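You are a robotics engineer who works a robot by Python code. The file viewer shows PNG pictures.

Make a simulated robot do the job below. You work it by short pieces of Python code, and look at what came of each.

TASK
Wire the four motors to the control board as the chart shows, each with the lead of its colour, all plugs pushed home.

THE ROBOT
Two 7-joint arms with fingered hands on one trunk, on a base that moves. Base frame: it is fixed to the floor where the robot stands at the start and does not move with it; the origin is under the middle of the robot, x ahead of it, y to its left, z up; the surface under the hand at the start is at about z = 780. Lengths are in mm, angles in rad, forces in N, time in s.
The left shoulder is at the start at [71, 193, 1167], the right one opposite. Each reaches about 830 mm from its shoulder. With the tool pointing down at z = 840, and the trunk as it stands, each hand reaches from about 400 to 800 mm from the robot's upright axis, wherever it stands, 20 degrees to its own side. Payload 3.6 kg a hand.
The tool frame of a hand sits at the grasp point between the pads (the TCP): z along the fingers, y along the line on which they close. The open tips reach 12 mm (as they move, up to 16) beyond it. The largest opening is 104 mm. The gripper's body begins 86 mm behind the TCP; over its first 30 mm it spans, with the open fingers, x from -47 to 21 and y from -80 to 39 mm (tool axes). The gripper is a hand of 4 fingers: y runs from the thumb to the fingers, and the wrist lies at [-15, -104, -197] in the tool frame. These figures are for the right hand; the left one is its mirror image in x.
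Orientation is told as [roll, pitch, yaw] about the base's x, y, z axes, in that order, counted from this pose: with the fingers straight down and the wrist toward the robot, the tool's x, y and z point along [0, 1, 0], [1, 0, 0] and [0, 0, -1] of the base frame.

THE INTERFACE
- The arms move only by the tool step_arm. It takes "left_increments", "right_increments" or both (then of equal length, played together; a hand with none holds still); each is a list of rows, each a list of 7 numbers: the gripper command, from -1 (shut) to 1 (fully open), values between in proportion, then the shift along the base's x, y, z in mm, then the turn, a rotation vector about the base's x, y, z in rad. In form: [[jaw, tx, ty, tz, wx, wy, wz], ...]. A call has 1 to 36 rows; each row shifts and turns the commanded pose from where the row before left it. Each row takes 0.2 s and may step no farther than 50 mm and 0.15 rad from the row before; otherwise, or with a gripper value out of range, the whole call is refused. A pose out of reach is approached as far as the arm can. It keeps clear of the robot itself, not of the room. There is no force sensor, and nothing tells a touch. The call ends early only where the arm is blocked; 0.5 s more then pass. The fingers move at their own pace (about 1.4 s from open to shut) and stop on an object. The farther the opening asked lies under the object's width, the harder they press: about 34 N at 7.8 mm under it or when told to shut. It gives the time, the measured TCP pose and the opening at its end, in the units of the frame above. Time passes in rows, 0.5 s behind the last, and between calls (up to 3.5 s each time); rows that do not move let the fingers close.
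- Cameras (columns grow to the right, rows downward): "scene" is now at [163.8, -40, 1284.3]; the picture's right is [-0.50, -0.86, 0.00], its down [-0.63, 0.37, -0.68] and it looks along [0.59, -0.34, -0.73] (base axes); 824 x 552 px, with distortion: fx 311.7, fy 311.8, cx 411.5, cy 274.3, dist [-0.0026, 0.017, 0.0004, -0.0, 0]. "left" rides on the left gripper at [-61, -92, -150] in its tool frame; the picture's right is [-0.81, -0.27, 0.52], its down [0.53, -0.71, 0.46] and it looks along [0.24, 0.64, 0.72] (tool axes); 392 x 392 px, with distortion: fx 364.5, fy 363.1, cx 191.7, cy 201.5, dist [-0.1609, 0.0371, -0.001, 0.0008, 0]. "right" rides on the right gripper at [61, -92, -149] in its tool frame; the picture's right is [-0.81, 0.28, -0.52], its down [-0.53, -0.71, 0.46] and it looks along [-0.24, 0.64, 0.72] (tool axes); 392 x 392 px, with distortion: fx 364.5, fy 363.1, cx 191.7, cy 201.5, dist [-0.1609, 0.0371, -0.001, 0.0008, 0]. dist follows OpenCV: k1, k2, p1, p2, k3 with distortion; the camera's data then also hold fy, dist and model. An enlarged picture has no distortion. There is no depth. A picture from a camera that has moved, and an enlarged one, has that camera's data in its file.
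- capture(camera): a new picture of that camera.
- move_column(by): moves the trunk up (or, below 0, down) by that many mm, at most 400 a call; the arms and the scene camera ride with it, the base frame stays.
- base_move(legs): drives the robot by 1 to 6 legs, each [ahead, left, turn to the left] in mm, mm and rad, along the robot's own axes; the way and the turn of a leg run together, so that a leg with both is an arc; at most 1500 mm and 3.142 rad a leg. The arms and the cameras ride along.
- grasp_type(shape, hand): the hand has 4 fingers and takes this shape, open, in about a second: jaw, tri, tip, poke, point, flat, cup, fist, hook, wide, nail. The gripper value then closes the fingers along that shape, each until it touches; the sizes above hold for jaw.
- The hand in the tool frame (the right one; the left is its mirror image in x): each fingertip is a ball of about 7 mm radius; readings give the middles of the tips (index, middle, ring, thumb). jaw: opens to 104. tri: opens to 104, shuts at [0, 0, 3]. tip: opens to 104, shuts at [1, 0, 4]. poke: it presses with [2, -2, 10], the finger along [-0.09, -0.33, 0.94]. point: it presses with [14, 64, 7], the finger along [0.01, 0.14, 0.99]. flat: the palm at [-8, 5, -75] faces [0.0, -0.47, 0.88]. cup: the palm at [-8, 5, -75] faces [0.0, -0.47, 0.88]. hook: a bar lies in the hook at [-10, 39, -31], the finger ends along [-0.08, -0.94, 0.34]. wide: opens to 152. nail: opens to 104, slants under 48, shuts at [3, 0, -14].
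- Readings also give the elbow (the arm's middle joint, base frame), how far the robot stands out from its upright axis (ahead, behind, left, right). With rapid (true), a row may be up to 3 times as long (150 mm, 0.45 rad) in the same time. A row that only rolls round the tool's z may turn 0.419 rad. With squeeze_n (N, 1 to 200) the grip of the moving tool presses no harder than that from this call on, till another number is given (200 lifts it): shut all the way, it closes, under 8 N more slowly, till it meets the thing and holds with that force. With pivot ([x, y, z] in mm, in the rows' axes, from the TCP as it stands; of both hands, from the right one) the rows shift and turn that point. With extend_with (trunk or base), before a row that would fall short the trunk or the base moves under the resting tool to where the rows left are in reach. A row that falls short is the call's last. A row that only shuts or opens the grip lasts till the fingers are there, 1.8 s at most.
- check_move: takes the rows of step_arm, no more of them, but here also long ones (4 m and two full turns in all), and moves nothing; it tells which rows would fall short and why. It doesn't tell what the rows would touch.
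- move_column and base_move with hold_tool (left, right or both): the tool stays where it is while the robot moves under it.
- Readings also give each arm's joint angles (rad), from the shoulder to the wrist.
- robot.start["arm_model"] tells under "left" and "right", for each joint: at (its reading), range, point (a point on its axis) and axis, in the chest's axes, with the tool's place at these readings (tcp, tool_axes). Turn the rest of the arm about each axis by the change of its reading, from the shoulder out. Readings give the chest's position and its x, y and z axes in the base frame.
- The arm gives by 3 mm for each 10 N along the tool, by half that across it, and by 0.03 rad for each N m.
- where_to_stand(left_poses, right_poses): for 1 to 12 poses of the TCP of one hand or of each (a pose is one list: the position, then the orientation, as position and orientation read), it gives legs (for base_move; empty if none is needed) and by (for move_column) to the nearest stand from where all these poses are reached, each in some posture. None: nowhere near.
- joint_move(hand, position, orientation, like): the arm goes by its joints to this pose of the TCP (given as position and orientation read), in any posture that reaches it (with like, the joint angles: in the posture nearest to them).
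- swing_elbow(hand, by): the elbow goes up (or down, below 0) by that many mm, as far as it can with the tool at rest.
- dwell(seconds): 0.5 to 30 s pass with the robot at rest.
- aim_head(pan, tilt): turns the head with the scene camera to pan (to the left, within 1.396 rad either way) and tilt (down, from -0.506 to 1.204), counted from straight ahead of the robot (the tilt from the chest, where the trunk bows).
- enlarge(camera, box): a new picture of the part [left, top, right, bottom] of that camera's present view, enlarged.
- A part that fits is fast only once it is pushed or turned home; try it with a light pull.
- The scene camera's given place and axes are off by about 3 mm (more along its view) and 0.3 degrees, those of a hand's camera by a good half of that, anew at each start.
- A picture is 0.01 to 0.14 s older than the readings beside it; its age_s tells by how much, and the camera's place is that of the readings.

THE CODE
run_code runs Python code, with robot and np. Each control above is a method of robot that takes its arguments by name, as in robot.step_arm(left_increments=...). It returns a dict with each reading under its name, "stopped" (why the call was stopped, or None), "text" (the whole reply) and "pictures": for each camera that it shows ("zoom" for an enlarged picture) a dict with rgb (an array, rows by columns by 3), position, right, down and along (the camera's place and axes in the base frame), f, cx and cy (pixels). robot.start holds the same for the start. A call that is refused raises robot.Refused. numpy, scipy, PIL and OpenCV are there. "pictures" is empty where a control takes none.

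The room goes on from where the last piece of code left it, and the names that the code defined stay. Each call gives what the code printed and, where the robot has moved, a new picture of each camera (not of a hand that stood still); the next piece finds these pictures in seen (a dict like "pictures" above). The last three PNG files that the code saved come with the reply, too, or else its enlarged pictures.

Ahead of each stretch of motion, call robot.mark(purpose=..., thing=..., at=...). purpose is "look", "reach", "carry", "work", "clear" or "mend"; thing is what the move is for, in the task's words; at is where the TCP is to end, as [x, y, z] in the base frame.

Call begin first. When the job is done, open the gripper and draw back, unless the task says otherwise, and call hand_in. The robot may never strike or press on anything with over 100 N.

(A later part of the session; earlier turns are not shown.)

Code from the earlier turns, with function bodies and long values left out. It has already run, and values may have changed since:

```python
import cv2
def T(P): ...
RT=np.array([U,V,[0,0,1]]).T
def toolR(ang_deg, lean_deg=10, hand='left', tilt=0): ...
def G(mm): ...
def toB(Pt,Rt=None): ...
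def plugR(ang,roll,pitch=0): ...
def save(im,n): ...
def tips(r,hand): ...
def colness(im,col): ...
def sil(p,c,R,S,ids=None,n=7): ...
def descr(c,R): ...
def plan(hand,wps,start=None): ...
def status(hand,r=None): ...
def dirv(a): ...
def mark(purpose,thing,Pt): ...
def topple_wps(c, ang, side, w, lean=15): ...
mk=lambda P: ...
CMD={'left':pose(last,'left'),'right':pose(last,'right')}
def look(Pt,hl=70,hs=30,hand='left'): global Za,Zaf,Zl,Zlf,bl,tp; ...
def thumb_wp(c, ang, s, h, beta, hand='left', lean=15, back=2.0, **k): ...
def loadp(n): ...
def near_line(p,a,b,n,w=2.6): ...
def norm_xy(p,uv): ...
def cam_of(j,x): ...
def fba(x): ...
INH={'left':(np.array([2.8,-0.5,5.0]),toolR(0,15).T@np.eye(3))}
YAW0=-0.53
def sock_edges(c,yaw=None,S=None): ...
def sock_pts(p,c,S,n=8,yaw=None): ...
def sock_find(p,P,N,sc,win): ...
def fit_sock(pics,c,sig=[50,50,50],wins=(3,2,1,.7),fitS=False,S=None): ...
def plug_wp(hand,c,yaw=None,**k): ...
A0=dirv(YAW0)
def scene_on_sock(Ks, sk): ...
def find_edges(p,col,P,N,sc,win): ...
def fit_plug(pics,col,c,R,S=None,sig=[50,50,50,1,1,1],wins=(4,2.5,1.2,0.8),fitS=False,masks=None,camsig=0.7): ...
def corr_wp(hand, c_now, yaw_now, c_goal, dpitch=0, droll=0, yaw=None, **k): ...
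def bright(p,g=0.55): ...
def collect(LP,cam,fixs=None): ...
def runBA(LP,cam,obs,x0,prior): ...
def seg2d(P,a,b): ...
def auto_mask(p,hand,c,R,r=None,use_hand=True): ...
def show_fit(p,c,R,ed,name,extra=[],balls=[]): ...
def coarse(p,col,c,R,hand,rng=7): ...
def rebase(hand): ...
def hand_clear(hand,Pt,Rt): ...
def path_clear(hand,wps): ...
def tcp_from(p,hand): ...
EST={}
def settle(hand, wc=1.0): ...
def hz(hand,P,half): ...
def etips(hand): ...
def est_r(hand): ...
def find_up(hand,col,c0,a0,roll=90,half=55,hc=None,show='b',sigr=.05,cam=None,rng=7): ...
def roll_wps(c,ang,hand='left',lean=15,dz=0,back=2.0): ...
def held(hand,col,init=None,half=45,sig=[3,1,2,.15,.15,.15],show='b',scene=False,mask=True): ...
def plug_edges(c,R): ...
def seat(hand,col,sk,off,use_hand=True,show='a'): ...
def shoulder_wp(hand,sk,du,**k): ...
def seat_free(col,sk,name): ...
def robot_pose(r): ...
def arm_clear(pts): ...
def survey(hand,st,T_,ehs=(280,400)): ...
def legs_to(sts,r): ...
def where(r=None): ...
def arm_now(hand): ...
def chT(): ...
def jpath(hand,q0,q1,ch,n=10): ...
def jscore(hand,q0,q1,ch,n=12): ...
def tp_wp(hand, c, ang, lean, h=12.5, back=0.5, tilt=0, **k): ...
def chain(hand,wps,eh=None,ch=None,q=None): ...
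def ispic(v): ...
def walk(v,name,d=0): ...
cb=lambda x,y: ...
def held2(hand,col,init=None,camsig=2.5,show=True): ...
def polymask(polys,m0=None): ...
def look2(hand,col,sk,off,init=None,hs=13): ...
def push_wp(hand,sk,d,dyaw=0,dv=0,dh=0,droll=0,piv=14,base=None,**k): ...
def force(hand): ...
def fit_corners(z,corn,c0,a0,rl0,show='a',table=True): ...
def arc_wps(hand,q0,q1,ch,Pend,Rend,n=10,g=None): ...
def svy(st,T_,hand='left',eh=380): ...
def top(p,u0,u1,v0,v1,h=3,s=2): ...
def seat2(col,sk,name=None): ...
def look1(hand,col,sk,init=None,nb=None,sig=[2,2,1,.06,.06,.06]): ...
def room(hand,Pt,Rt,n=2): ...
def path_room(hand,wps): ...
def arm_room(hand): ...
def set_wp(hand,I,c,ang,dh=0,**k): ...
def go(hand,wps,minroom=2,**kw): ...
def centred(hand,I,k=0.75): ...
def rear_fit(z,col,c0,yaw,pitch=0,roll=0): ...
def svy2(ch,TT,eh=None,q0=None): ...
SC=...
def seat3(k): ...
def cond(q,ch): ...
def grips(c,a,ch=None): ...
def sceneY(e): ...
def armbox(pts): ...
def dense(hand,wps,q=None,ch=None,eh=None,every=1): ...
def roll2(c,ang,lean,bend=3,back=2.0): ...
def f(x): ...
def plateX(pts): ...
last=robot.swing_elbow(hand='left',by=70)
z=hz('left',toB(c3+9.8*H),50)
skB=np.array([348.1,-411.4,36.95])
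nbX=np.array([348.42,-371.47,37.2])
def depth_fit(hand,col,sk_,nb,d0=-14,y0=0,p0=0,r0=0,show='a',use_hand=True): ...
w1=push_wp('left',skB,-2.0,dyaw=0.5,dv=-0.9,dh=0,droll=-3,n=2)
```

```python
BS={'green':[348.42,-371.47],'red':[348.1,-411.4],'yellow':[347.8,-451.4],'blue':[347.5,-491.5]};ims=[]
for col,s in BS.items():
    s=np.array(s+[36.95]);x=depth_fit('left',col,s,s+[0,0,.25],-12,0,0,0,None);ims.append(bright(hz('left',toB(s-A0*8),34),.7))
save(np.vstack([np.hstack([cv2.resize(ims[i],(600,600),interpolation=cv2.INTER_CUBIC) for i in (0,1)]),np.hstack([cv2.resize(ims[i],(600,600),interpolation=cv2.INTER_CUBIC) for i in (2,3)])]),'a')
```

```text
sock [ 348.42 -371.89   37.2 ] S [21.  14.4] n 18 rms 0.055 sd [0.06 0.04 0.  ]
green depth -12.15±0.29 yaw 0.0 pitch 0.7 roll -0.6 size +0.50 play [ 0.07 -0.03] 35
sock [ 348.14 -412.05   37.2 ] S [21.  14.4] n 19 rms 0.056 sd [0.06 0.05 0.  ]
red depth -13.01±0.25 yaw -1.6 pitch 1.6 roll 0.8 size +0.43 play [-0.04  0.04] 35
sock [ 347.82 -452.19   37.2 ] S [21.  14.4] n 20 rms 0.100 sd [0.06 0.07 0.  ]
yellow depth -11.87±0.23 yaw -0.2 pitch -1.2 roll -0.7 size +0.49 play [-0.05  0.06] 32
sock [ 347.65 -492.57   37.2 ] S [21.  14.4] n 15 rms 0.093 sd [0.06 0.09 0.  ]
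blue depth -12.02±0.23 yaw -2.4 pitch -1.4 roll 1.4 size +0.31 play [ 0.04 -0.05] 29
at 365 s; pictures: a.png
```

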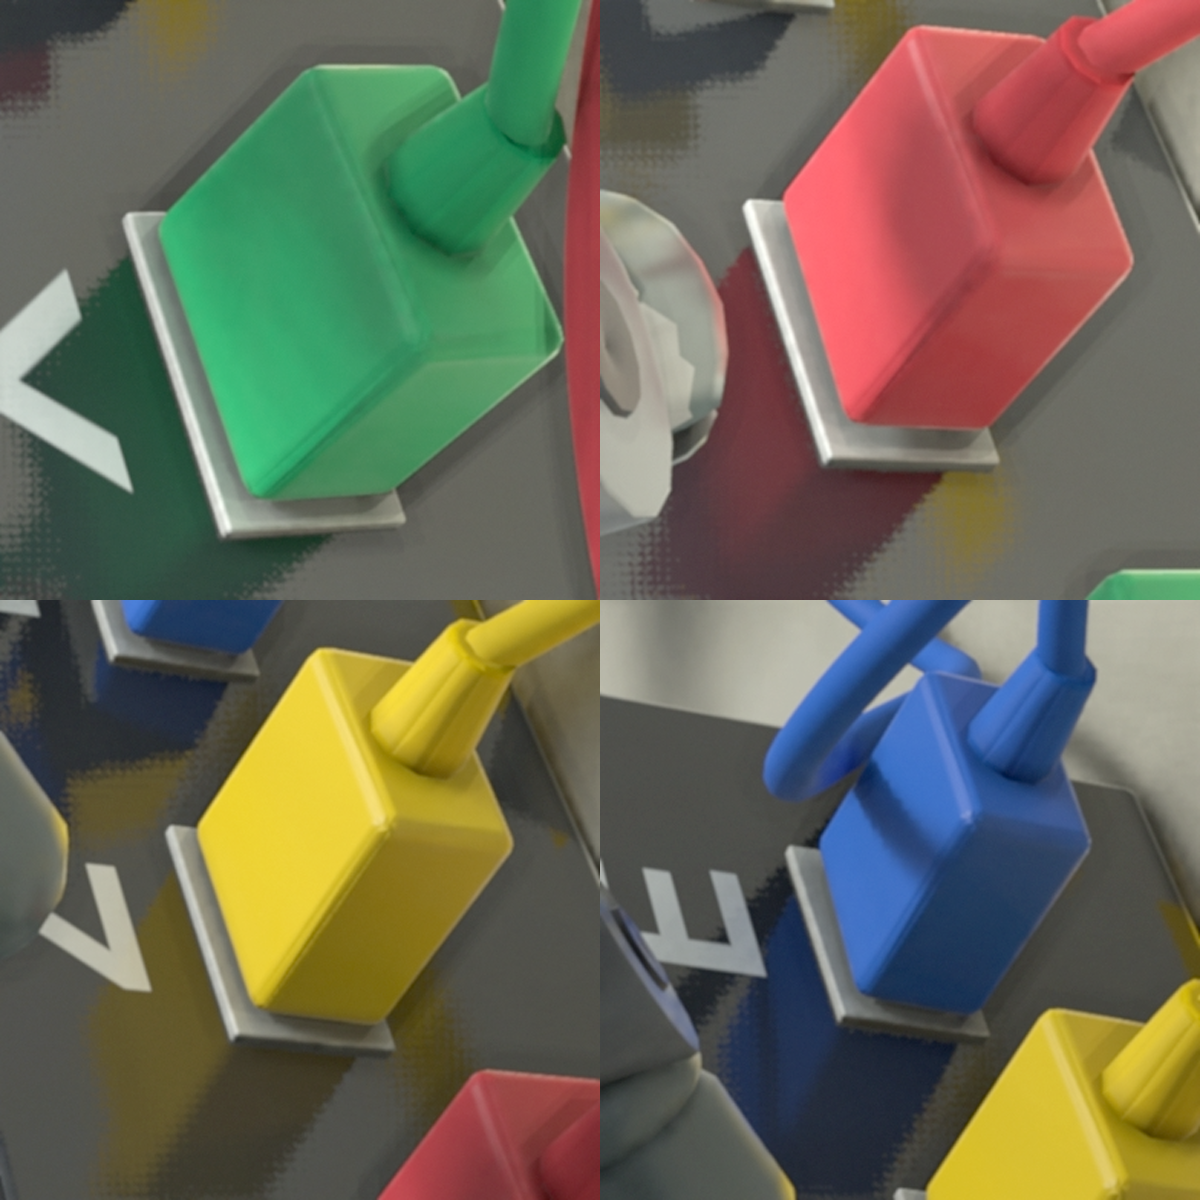

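```python
import inspect
print(SC)
print(INH.get('left') if isinstance(INH,dict) else INH)
print(CMD, EST if 'EST' in globals() else None)
r=robot.capture(camera='left')
from PIL import Image
im=r['pictures']['left']['rgb']
Image.fromarray(im).resize((980,980),Image.LANCZOS).save('l.png')
r2=robot.capture(camera='scene')
Image.fromarray(r2['pictures']['scene']['rgb']).resize((1648,1104),Image.LANCZOS).save('s.png')
print(r['text'][:1500])
```

```text
{'gX': ('green', [348, -205]), 'bX': ('green', [346.5, -371]), 'bZ': ('yellow', [346, -451]), 'mZ': ('yellow', [343.7, -764]), 'bE': ('blue', [345.7, -490.6]), 'mE': ('blue', [344.5, -654.8]), 'mY': ('red', [348.3, -97.3])}
(array([-2.66, -1.05,  0.71]), array([[ 0.75,  0.03,  0.66],
       [-0.02, -1.  ,  0.07],
       [ 0.66, -0.07, -0.75]]))
{'left': (array([ 662.4 , -325.54,  860.92]), array([[ 0.82, -0.13,  0.56],
       [-0.05, -0.98, -0.17],
       [ 0.57,  0.11, -0.81]])), 'right': (array([ 199.1, -677.4, 1109.3]), array([[ 0.94,  0.35, -0.  ],
       [ 0.35, -0.94, -0.  ],
       [-0.  ,  0.  , -1.  ]]))} {'left': (array([ 662.4 , -325.54,  860.92]), array([[ 0.82, -0.13,  0.56],
       [-0.05, -0.98, -0.17],
       [ 0.57,  0.11, -0.81]])), 'right': (array([ 622.47, -502.59,  875.36]), array([[-0.63,  0.76, -0.13],
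       [ 0.74,  0.65,  0.16],
       [ 0.21,  0.  , -0.98]]))}
taken
at 365 s; pictures: l.png, s.png
```

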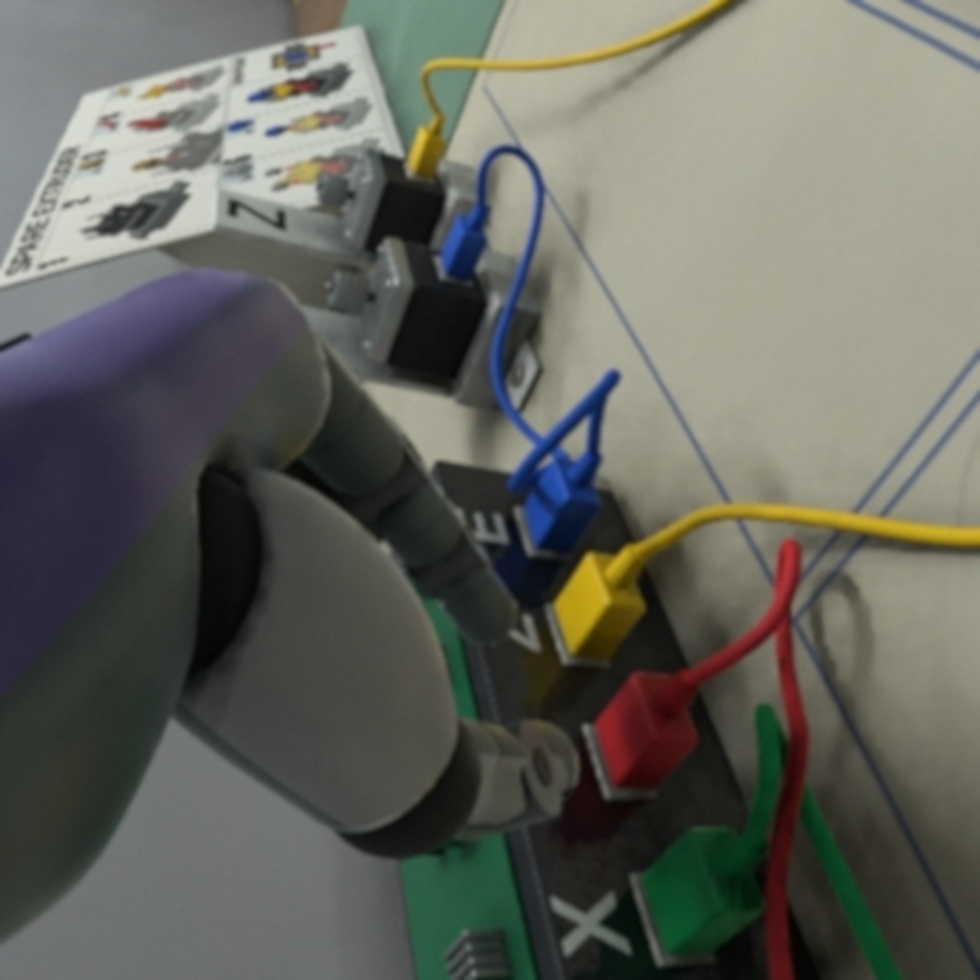

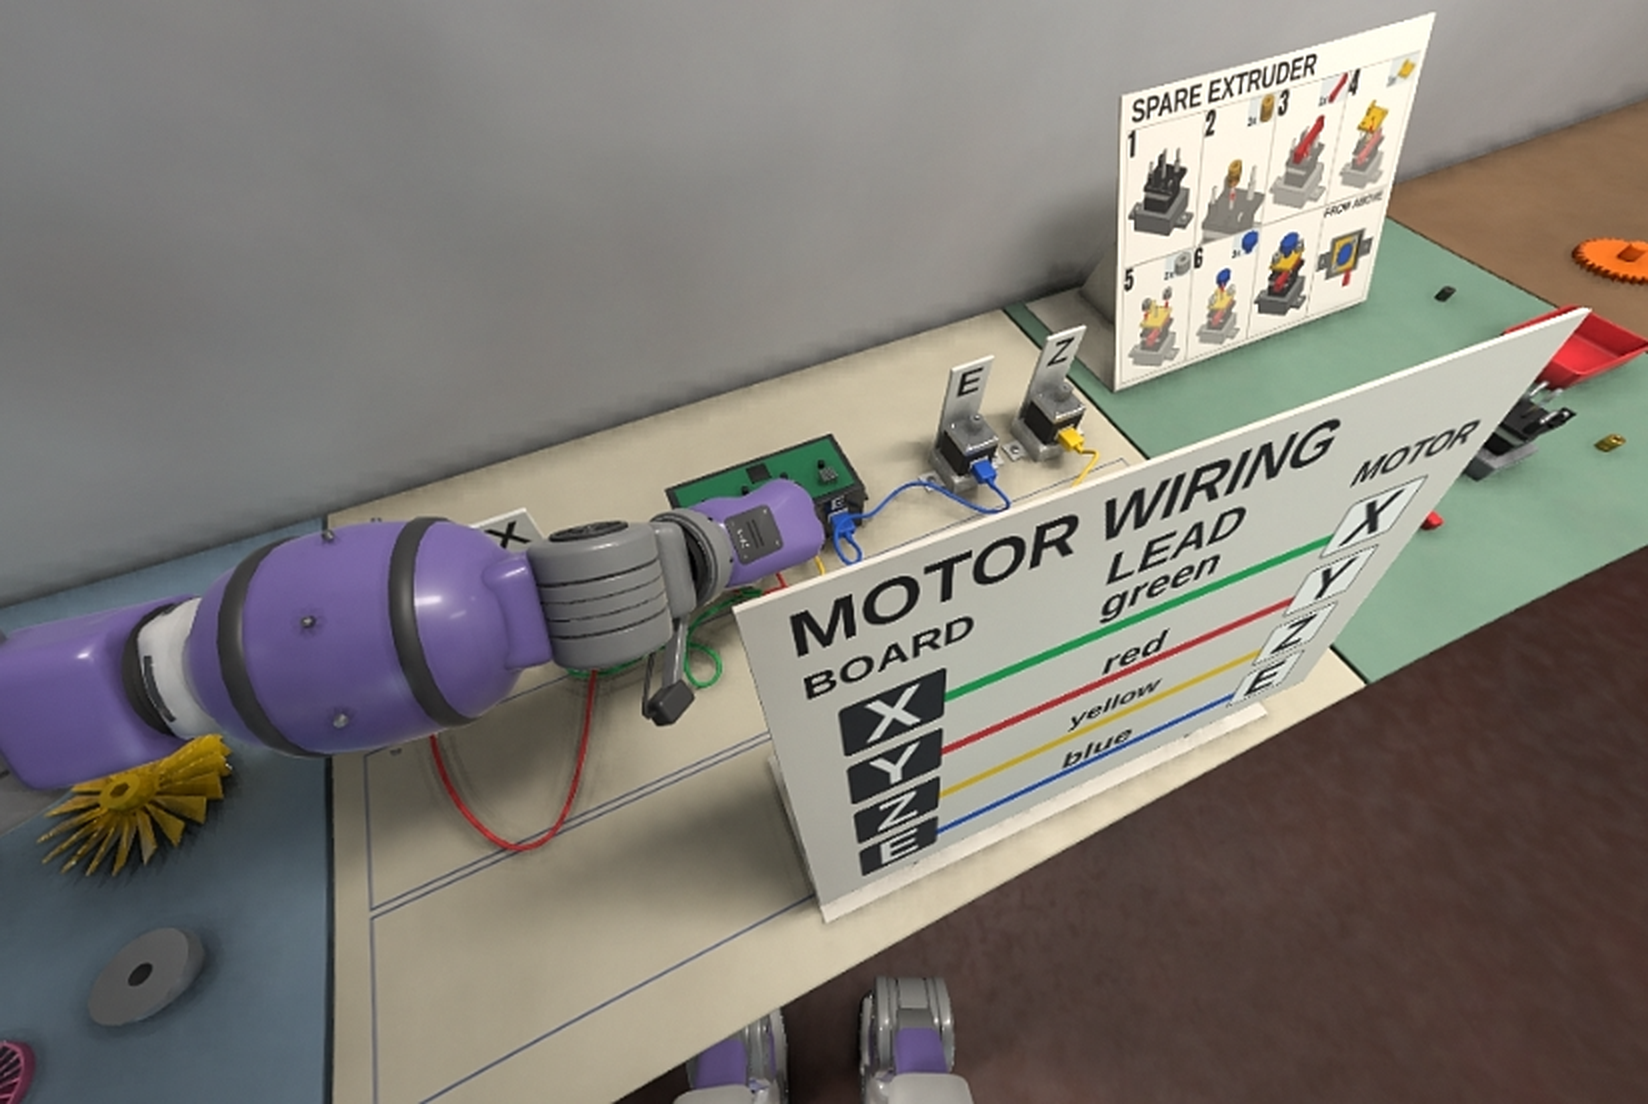

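```python
outs=[]
for name,box in [('g',[240,322,320,392]),('r',[220,258,300,328]),('y',[200,208,280,278])]:
    r=robot.enlarge(camera='left',box=box)
    im=r['pictures']['zoom']['rgb']
    print(im.shape)
    im=(255*(im/255.)**0.65).astype(np.uint8)
    Image.fromarray(im).resize((960,840),Image.LANCZOS).save(f'z{name}.png')
```

```text
(392, 392, 3)
(392, 392, 3)
(392, 392, 3)
at 365 s; pictures: zg.png, zr.png, zy.png
```

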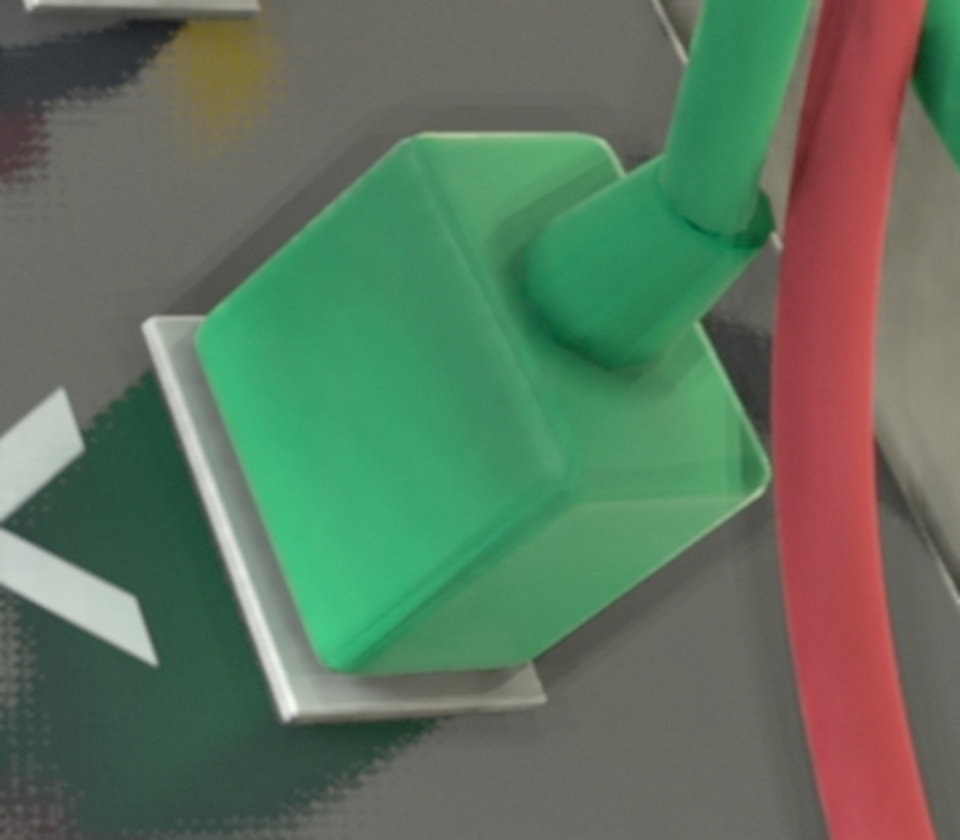

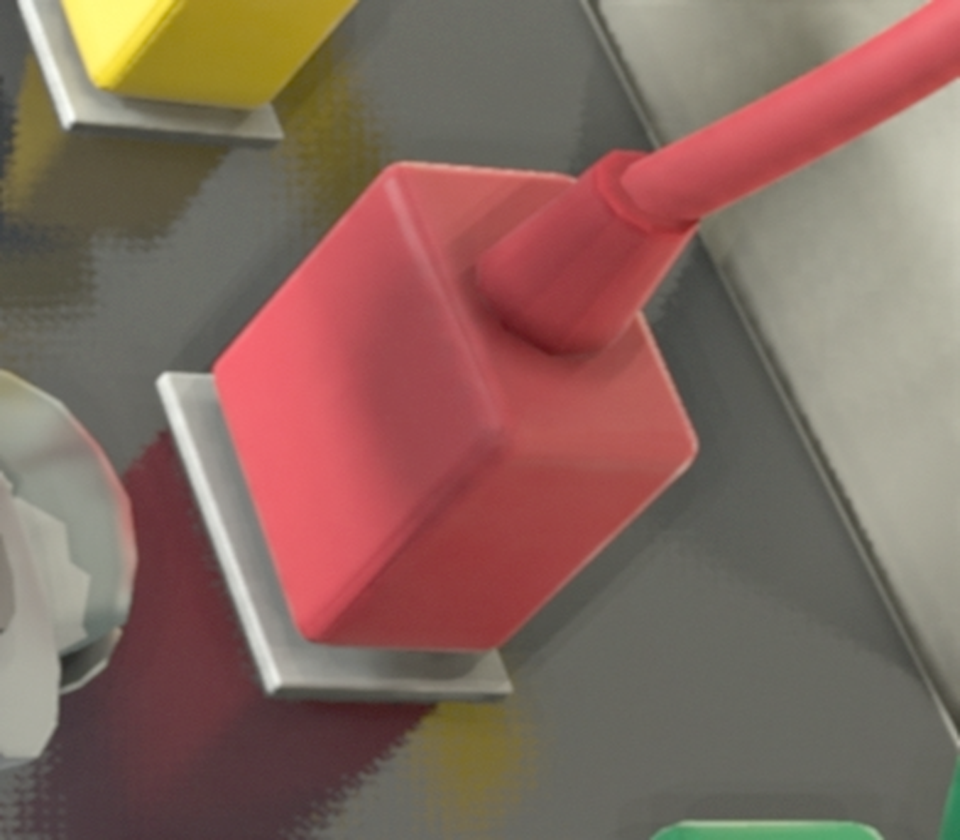

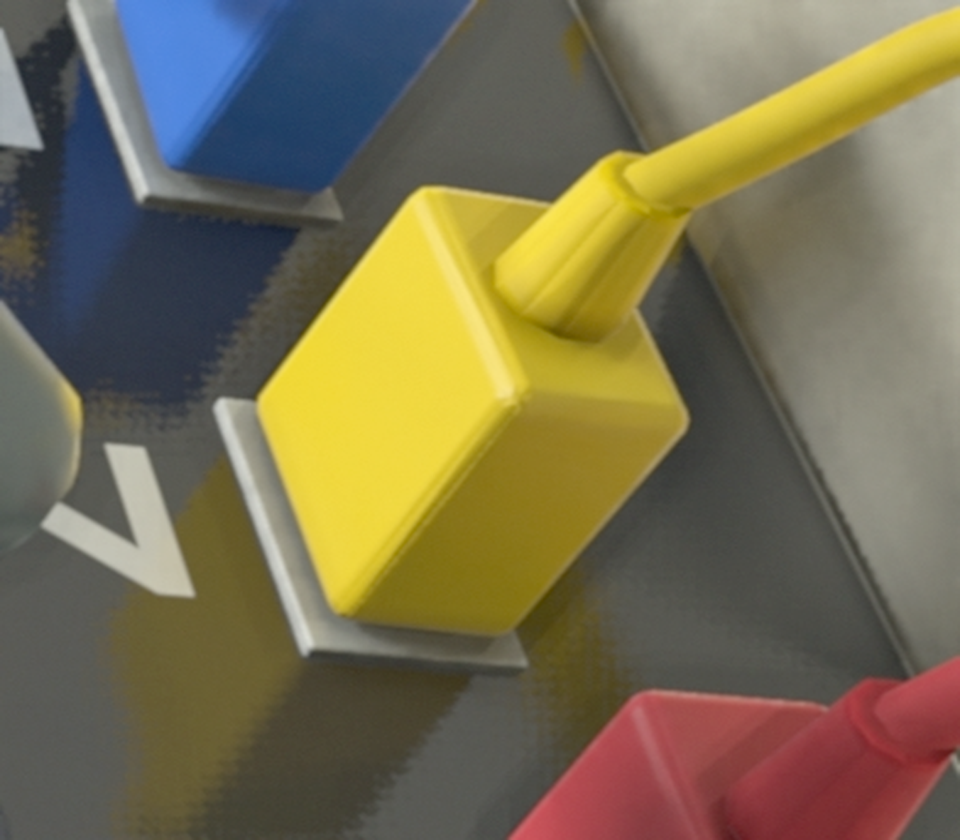

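```python
Rs=toolR(-1,34,'left',0.5)
mid=np.array([-0.15,-0.6,3.9])
def sh_wp(back,dh=0,dv=0,**k):
    return dict(p=skB-A0*back+np.array([0,dv,dh])-Rs@mid,R=Rs,**k)
w1=sh_wp(36.5,dh=16,g=G(12),n=3);w2=sh_wp(35,dh=0.3,g=G(12),n=3)
print(w1['p'],w2['p'])
mark('work','red plug in board socket Y',sh_wp(29.5)['p'])
go('left',[w1,w2],minroom=-10)
settle('left',1)
x=depth_fit('left','red',skB,skB,-13,-1.5,1.5,0,show='a')
z=hz('left',toB(skB-A0*22),45)
Image.fromarray((255*(z['rgb']/255.)**0.7).astype(np.uint8)).resize((980,980),Image.LANCZOS).save('b.png')
print(last['left_fingertips'])
```

```text
[ 309.53 -411.66   56.26] [ 311.03 -411.67   40.56]
rows 6 least room [(30, 'th1', 'board', 0), (31, 'th1', 'board', 1), (32, 'th1', 'board', 5)]
t=366.4 left TCP [311.18, -410.42, 39.3] ang -1.0 lean 34.0 tilt -0.3 w 12.1 el [250.91 -22.66 254.1 ] q [1.216, 0.653, -1.497, 2.044, 0.126, -0.988, 0.237] stop None
   meas-cmd [0.14, 1.25, -1.26] [-0.16, 0.03, 0.26]
   est [311.05, -411.59, 40.49] est-cmd [0.01, 0.08, -0.08] cam-read [-0.2, -2.3, 2.3]
numpy/_core/fromnumeric.py:3860: RuntimeWarning: Mean of empty slice.
  return _methods._mean(a, axis=axis, dtype=dtype,
numpy/_core/_methods.py:144: RuntimeWarning: invalid value encountered in scalar divide
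  ret = ret.dtype.type(ret / rcount)
sock [ 348.1  -411.4    36.95] S [21.  14.4] n 0 rms nan sd [50. 50.  0.]
Traceback (most recent call last):
  File "code297", line 10, in <module>
    x=depth_fit('left','red',skB,skB,-13,-1.5,1.5,0,show='a')
  File "code286", line 12, in depth_fit
    sd=np.sqrt(np.diag(np.linalg.inv(s_.jac.T@s_.jac)));print(col,'depth %.2f±%.2f yaw %.1f pitch %.1f roll %.1f size %+.2f play'%(x[0],sd[0],*x[1:5]),x[5:],ok.sum())
                       ~~~~~~~~~~~~~^^^^^^^^^^^^^^^^^
numpy.linalg.LinAlgError: Singular matrix
at 366 s; pictures: scene, left, 1504_zoom.png, 1506_zoom.png
```

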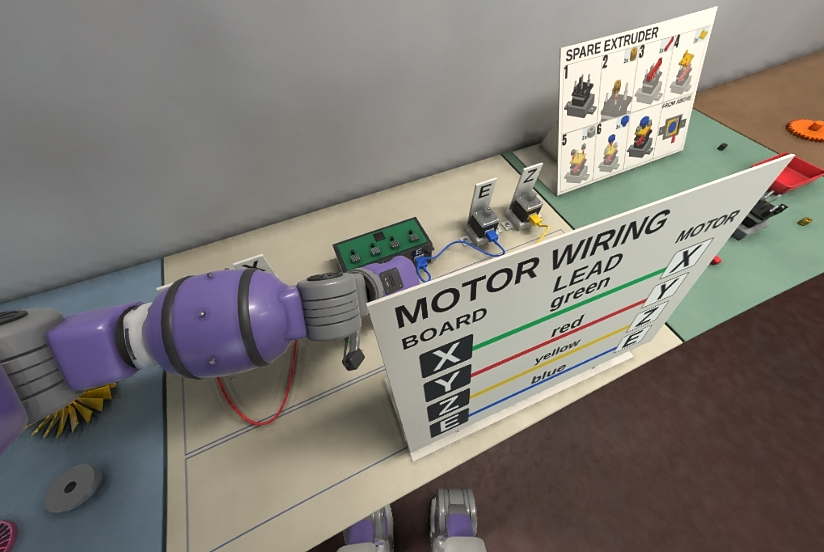

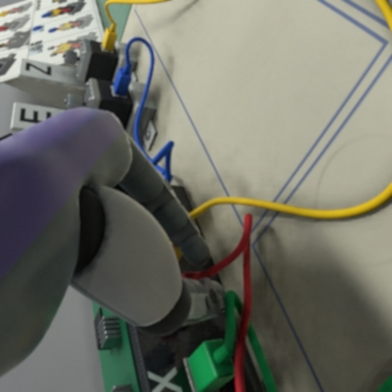

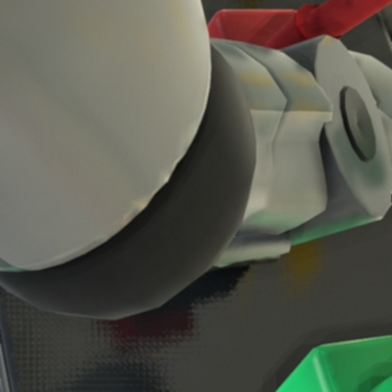

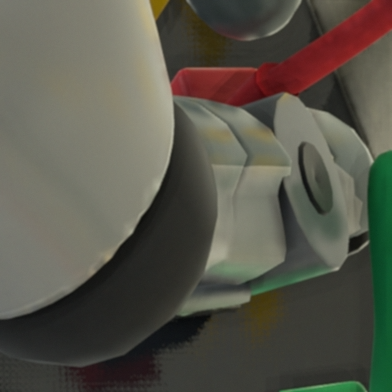

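```python
z=hz('left',toB(skB-A0*22),80)
Image.fromarray((255*(z['rgb']/255.)**0.7).astype(np.uint8)).resize((980,980),Image.LANCZOS).save('b.png')
print(last['left_fingertips'])
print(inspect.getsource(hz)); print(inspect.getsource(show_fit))
xg=depth_fit('left','green',nbX,nbX,-12,0,0,0,show='a')
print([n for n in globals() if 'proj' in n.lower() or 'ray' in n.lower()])
```

```text
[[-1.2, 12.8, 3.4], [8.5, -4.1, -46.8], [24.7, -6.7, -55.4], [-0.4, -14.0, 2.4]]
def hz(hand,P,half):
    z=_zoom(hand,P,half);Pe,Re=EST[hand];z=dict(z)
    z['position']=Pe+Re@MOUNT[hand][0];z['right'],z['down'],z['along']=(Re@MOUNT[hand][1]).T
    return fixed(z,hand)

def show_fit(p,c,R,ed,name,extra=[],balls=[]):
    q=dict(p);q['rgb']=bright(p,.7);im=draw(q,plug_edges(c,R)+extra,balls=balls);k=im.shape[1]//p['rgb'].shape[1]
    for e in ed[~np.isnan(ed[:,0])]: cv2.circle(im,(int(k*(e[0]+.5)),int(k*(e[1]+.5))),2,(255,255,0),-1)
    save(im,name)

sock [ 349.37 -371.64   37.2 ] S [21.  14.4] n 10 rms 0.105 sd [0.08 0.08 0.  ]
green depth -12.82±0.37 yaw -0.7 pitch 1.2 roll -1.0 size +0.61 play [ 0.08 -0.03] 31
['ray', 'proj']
at 366 s; pictures: b.png, a.png
```

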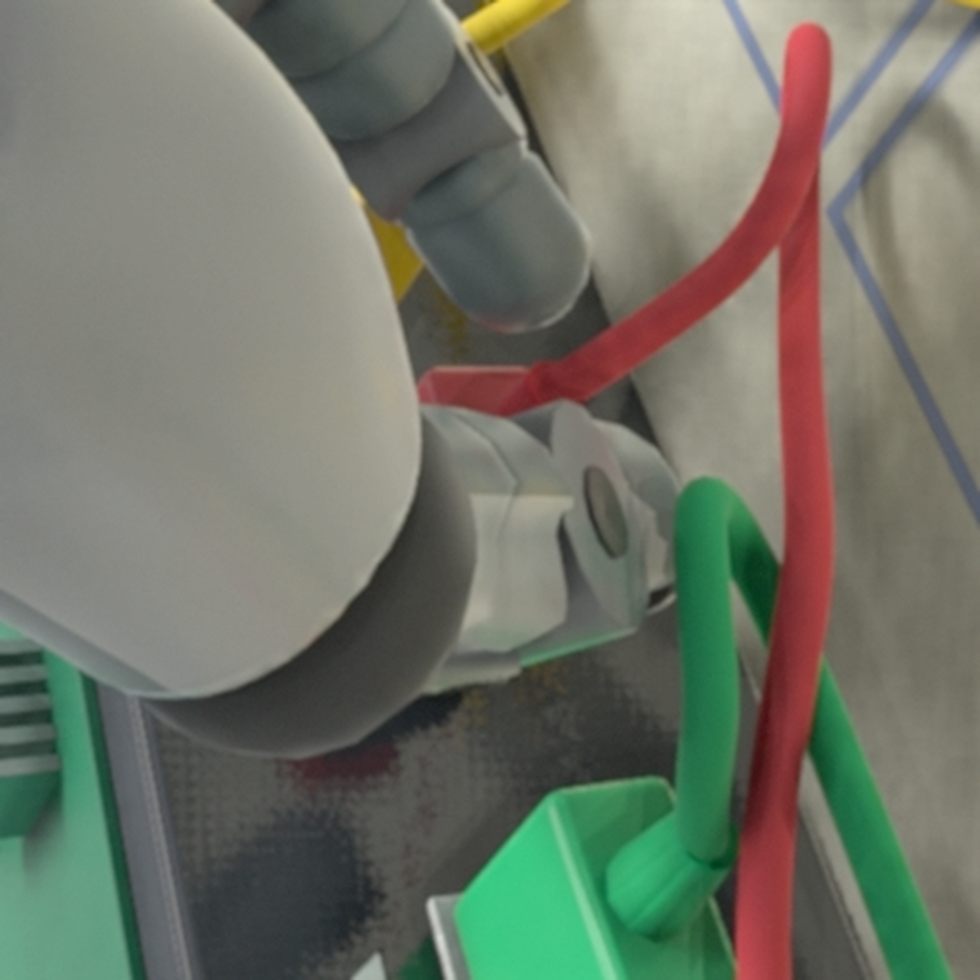

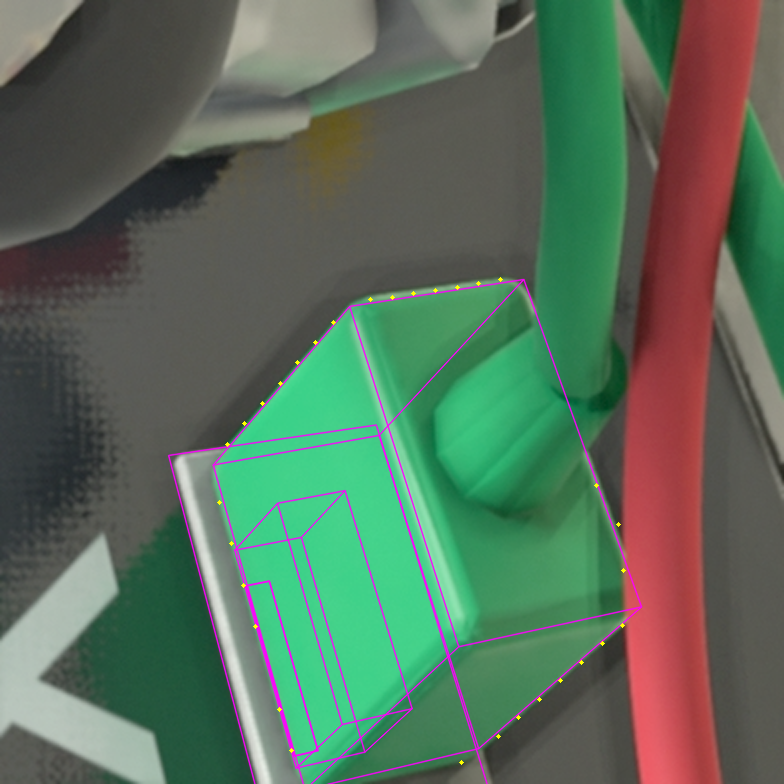

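```python
Pe,Re=EST['left']
tips=[Pe+Re@np.array(t) for t in ([-0.5,12.8,4.0],[-0.2,-14,3.2])]
print([np.round(T(t),1) for t in tips])
c=toB(skB-A0*13);Rp=RT@plugR(YAW0-1.5,0,1.5)
show_fit(z,c,Rp,np.zeros((0,2)),'a',extra=plug_edges(toB(nbX-A0*12),RT@plugR(YAW0,0,0)),balls=[(t,7) for t in tips])
z_before=z
```

```text
[array([ 312.7, -424.4,   36.8]), array([ 312.9, -397.6,   37.8])]
at 366 s; pictures: a.png
```

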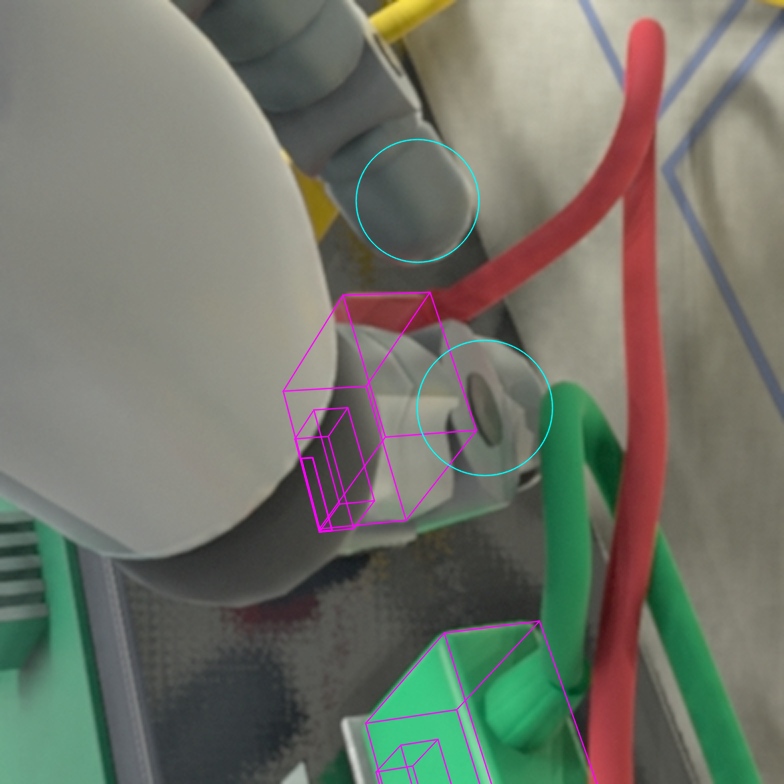

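```python
go('left',[sh_wp(33,dh=0.0,g=G(6.8),n=2),sh_wp(30.1,dh=-0.2,n=2),sh_wp(25,dh=-1.9,n=3)],minroom=-10,squeeze_n=33)
settle('left',0);force('left');print(last['left_fingertips'])
def shot(name='a',d=-13):
    z=hz('left',toB(skB-A0*22),80);Pe,Re=EST['left']
    tips=[Pe+Re@np.array(last['left_fingertips'][i]) for i in (0,3)]
    show_fit(z,toB(skB+A0*d),RT@plugR(YAW0-1.5,0,1.5),np.zeros((0,2)),name,extra=plug_edges(toB(nbX-A0*12),RT@plugR(YAW0,0,0)),balls=[(t,7) for t in tips])
    return z
z1=shot()
Image.fromarray((255*(z1['rgb']/255.)**0.7).astype(np.uint8)).resize((980,980),Image.LANCZOS).save('b.png')
```

```text
rows 7 least room [(22, 'th1', 'board', 6), (24, 'th1', 'board', 5), (26, 'th1', 'board', 4)]
t=368.3 left TCP [316.85, -412.26, 39.1] ang -1.1 lean 33.9 tilt -0.4 w 6.9 el [255.82 -26.17 261.8 ] q [1.248, 0.658, -1.517, 2.019, 0.147, -0.956, 0.248] stop None
   meas-cmd [-4.19, -0.5, 0.74] [-0.1, 0.14, 0.14]
   est [317.25, -412.35, 39.0] est-cmd [-3.78, -0.59, 0.63] cam-read [0.8, -0.2, -0.2]
F about [-20.  -4.  -3.]
[[-1.2, 9.4, 4.1], [8.0, -4.0, -46.6], [24.7, -6.7, -55.4], [-1.6, -11.0, 2.9]]
at 368 s; pictures: scene, left, a.png, b.png
```

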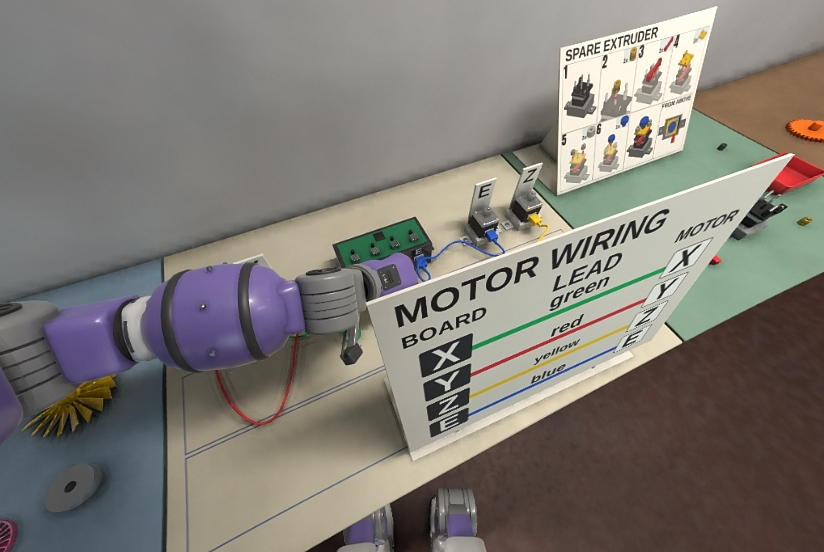

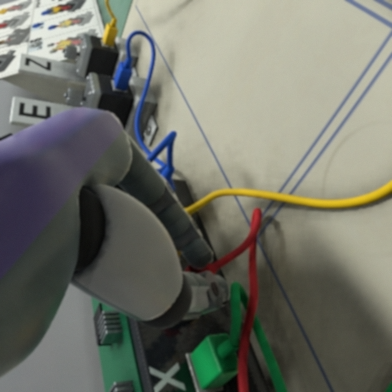

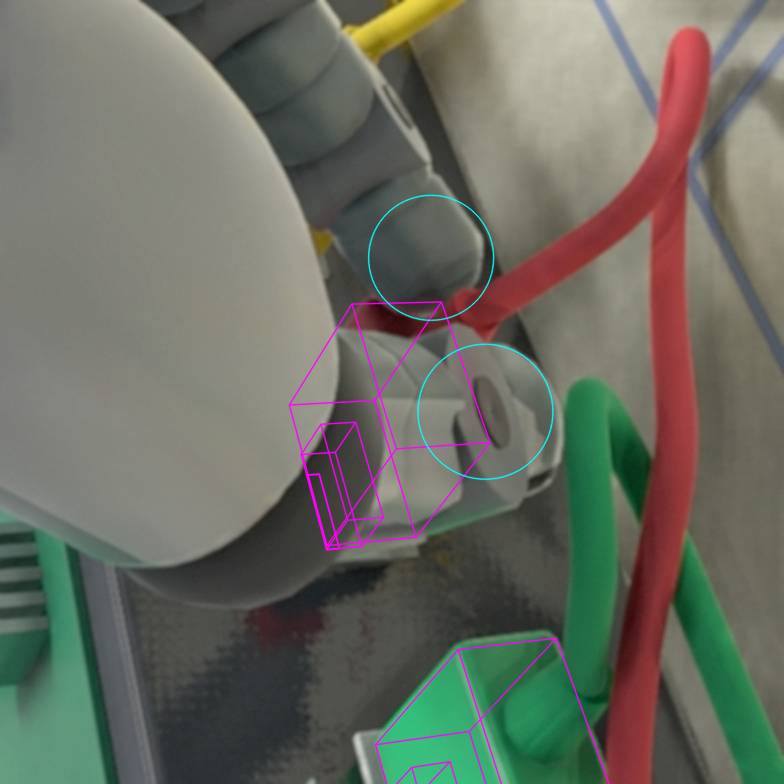

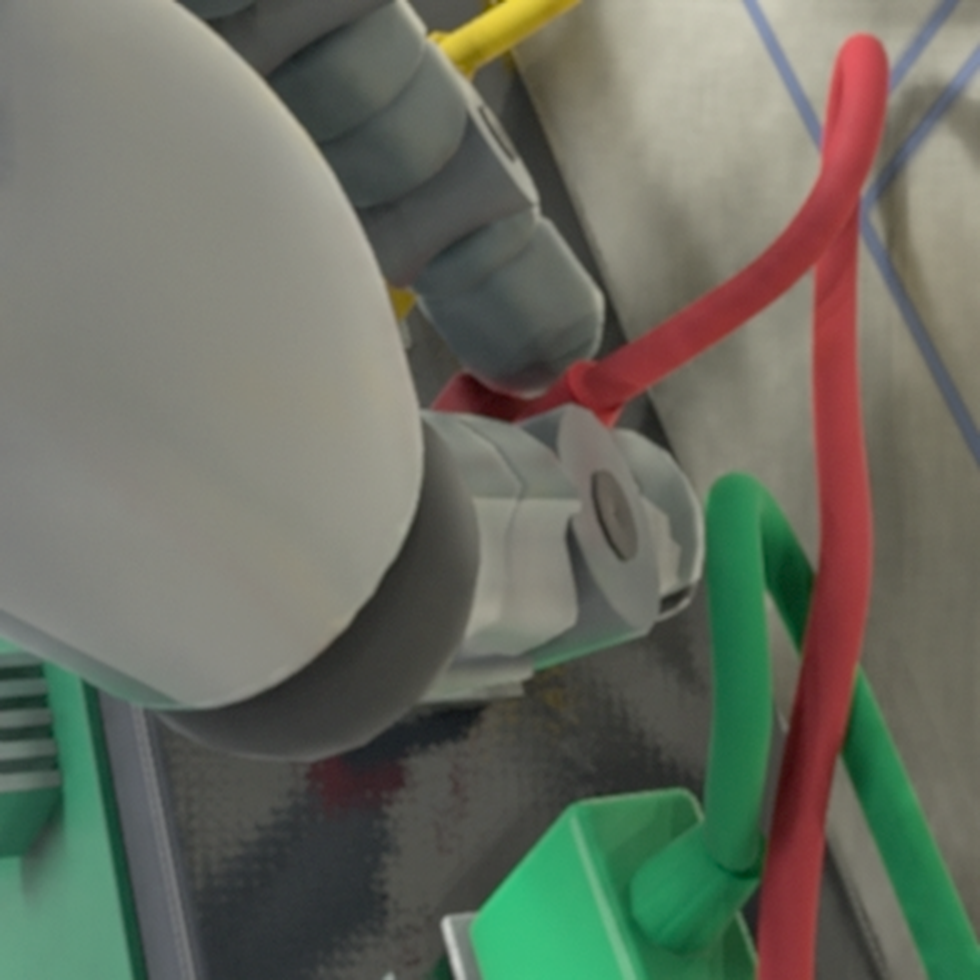

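```python
base=sh_wp(25,dh=-1.7,dv=0.4)
W=[push_wp('left',skB,3.0,dh=-0.8,base=base,n=2),
   push_wp('left',skB,4.6,dyaw=-2.5,dh=-1.3,base=base,n=2),
   push_wp('left',skB,4.8,dyaw=2.5,dh=-1.3,base=base,n=3),
   push_wp('left',skB,5.0,dyaw=0,dh=-1.5,base=base,n=2)]
go('left',W,minroom=-10)
settle('left',0);force('left');print(last['left_fingertips'])
z2=shot(d=-12)
Image.fromarray((255*(z2['rgb']/255.)**0.7).astype(np.uint8)).resize((980,980),Image.LANCZOS).save('b.png')
```

```text
rows 9 least room [(17, 'th1', 'board', 3), (17, 'th1', 'board', 4), (17, 'th1', 'board', 8)]
t=370.6 left TCP [319.95, -412.2, 38.8] ang -1.3 lean 33.5 tilt -0.1 w 6.3 el [256.95 -21.66 261.  ] q [1.246, 0.661, -1.51, 2.012, 0.159, -0.939, 0.237] stop None
   meas-cmd [-6.08, -0.8, 1.74] [-0.38, 0.49, -0.25]
   est [320.3, -412.97, 38.99] est-cmd [-5.74, -1.56, 1.93] cam-read [0.7, -1.5, 0.4]
F about [-29. -10.  -0.]
[[-1.9, 7.9, 3.8], [8.0, -3.1, -57.2], [24.6, -4.8, -65.0], [-4.1, -9.5, 1.8]]
at 371 s; pictures: scene, a.png, b.png
```

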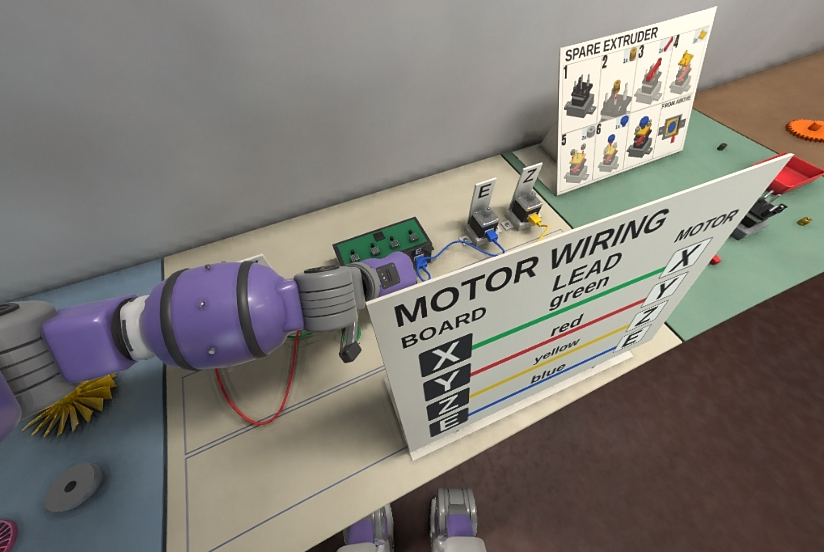

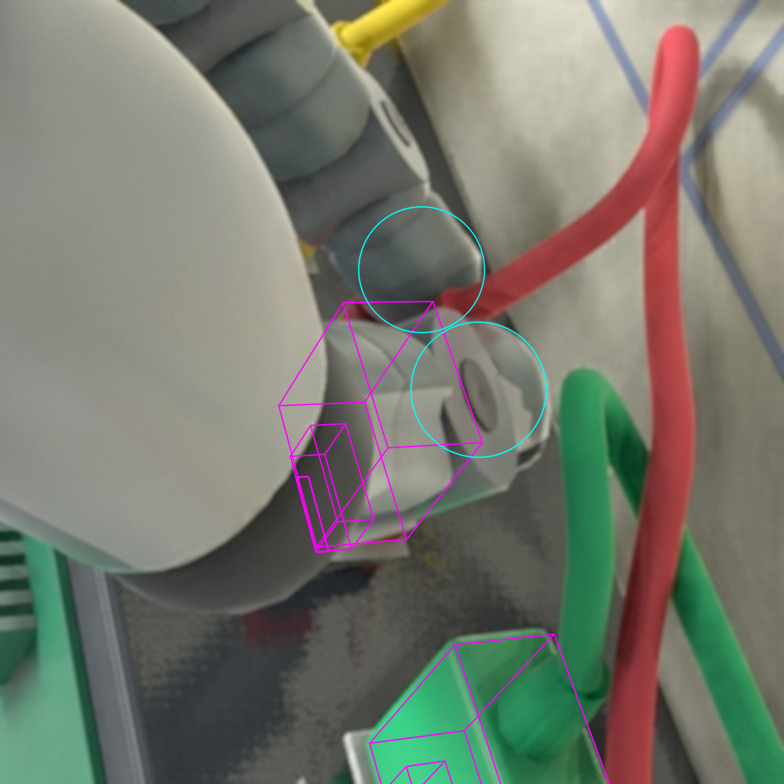

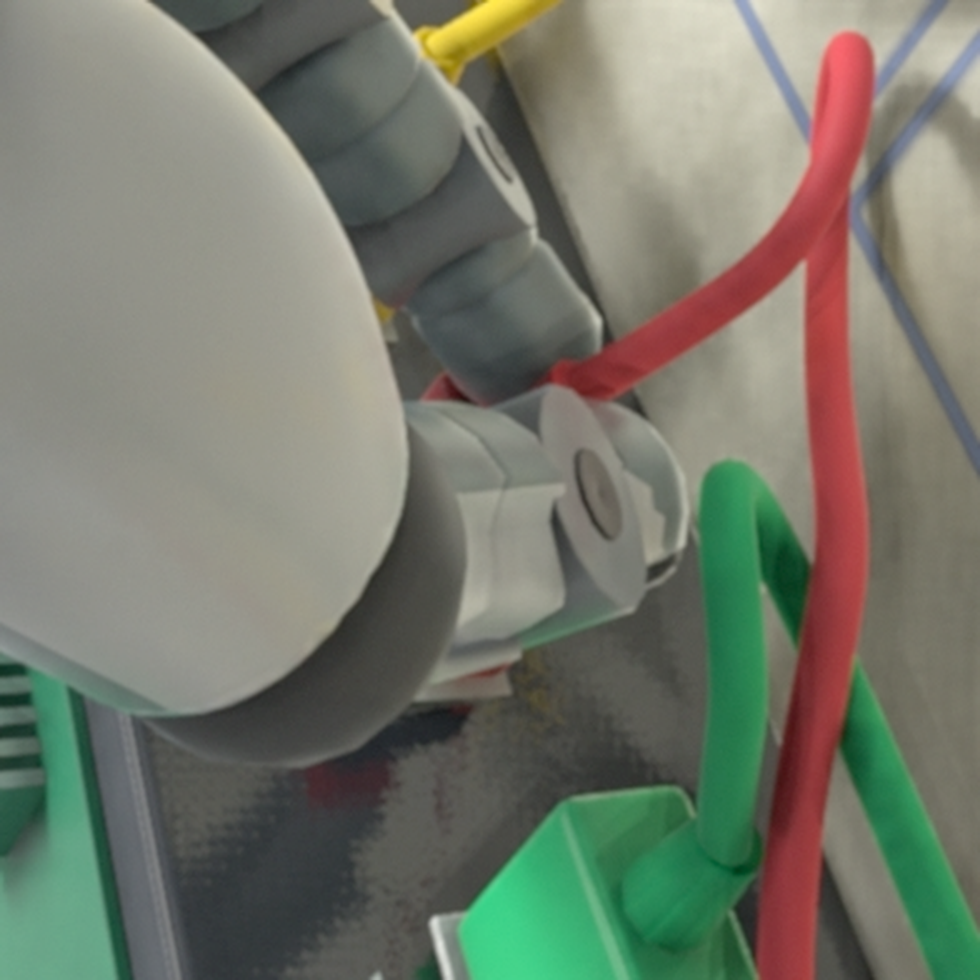

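```python
W=[push_wp('left',skB,8.0,dyaw=-2,dv=-0.5,dh=-2.2,base=base,n=2),
   push_wp('left',skB,9.0,dyaw=1.5,dv=-0.5,dh=-2.4,base=base,n=2),
   push_wp('left',skB,9.2,dyaw=0,dv=-0.5,dh=-2.5,base=base,n=2)]
go('left',W,minroom=-10)
settle('left',0);force('left');print(last['left_fingertips'])
z3=shot(d=-12)
z=hz('left',toB(skB-A0*12+np.array([0,5,0])),45)
Image.fromarray((255*(z['rgb']/255.)**0.7).astype(np.uint8)).resize((980,980),Image.LANCZOS).save('b.png')
```

```text
rows 6 least room [(13, 'th1', 'board', 1), (13, 'th1', 'board', 4), (13, 'th1', 'board', 5)]
t=372.1 left TCP [319.95, -413.41, 36.7] ang -1.9 lean 33.3 tilt -0.4 w 5.2 el [256.54 -24.   260.8 ] q [1.25, 0.658, -1.51, 2.004, 0.175, -0.934, 0.223] stop None
   meas-cmd [-10.28, -1.46, 0.64] [-0.08, 0.66, -0.6]
   est [320.7, -412.85, 37.05] est-cmd [-9.54, -0.9, 0.99] cam-read [1.5, 1.1, 0.7]
F about [-52.  -6. -10.]
[[-1.8, 6.5, 4.0], [8.9, -3.5, -49.7], [25.3, -6.8, -56.5], [-3.6, -10.3, 3.4]]
at 372 s; pictures: scene, a.png, b.png
```

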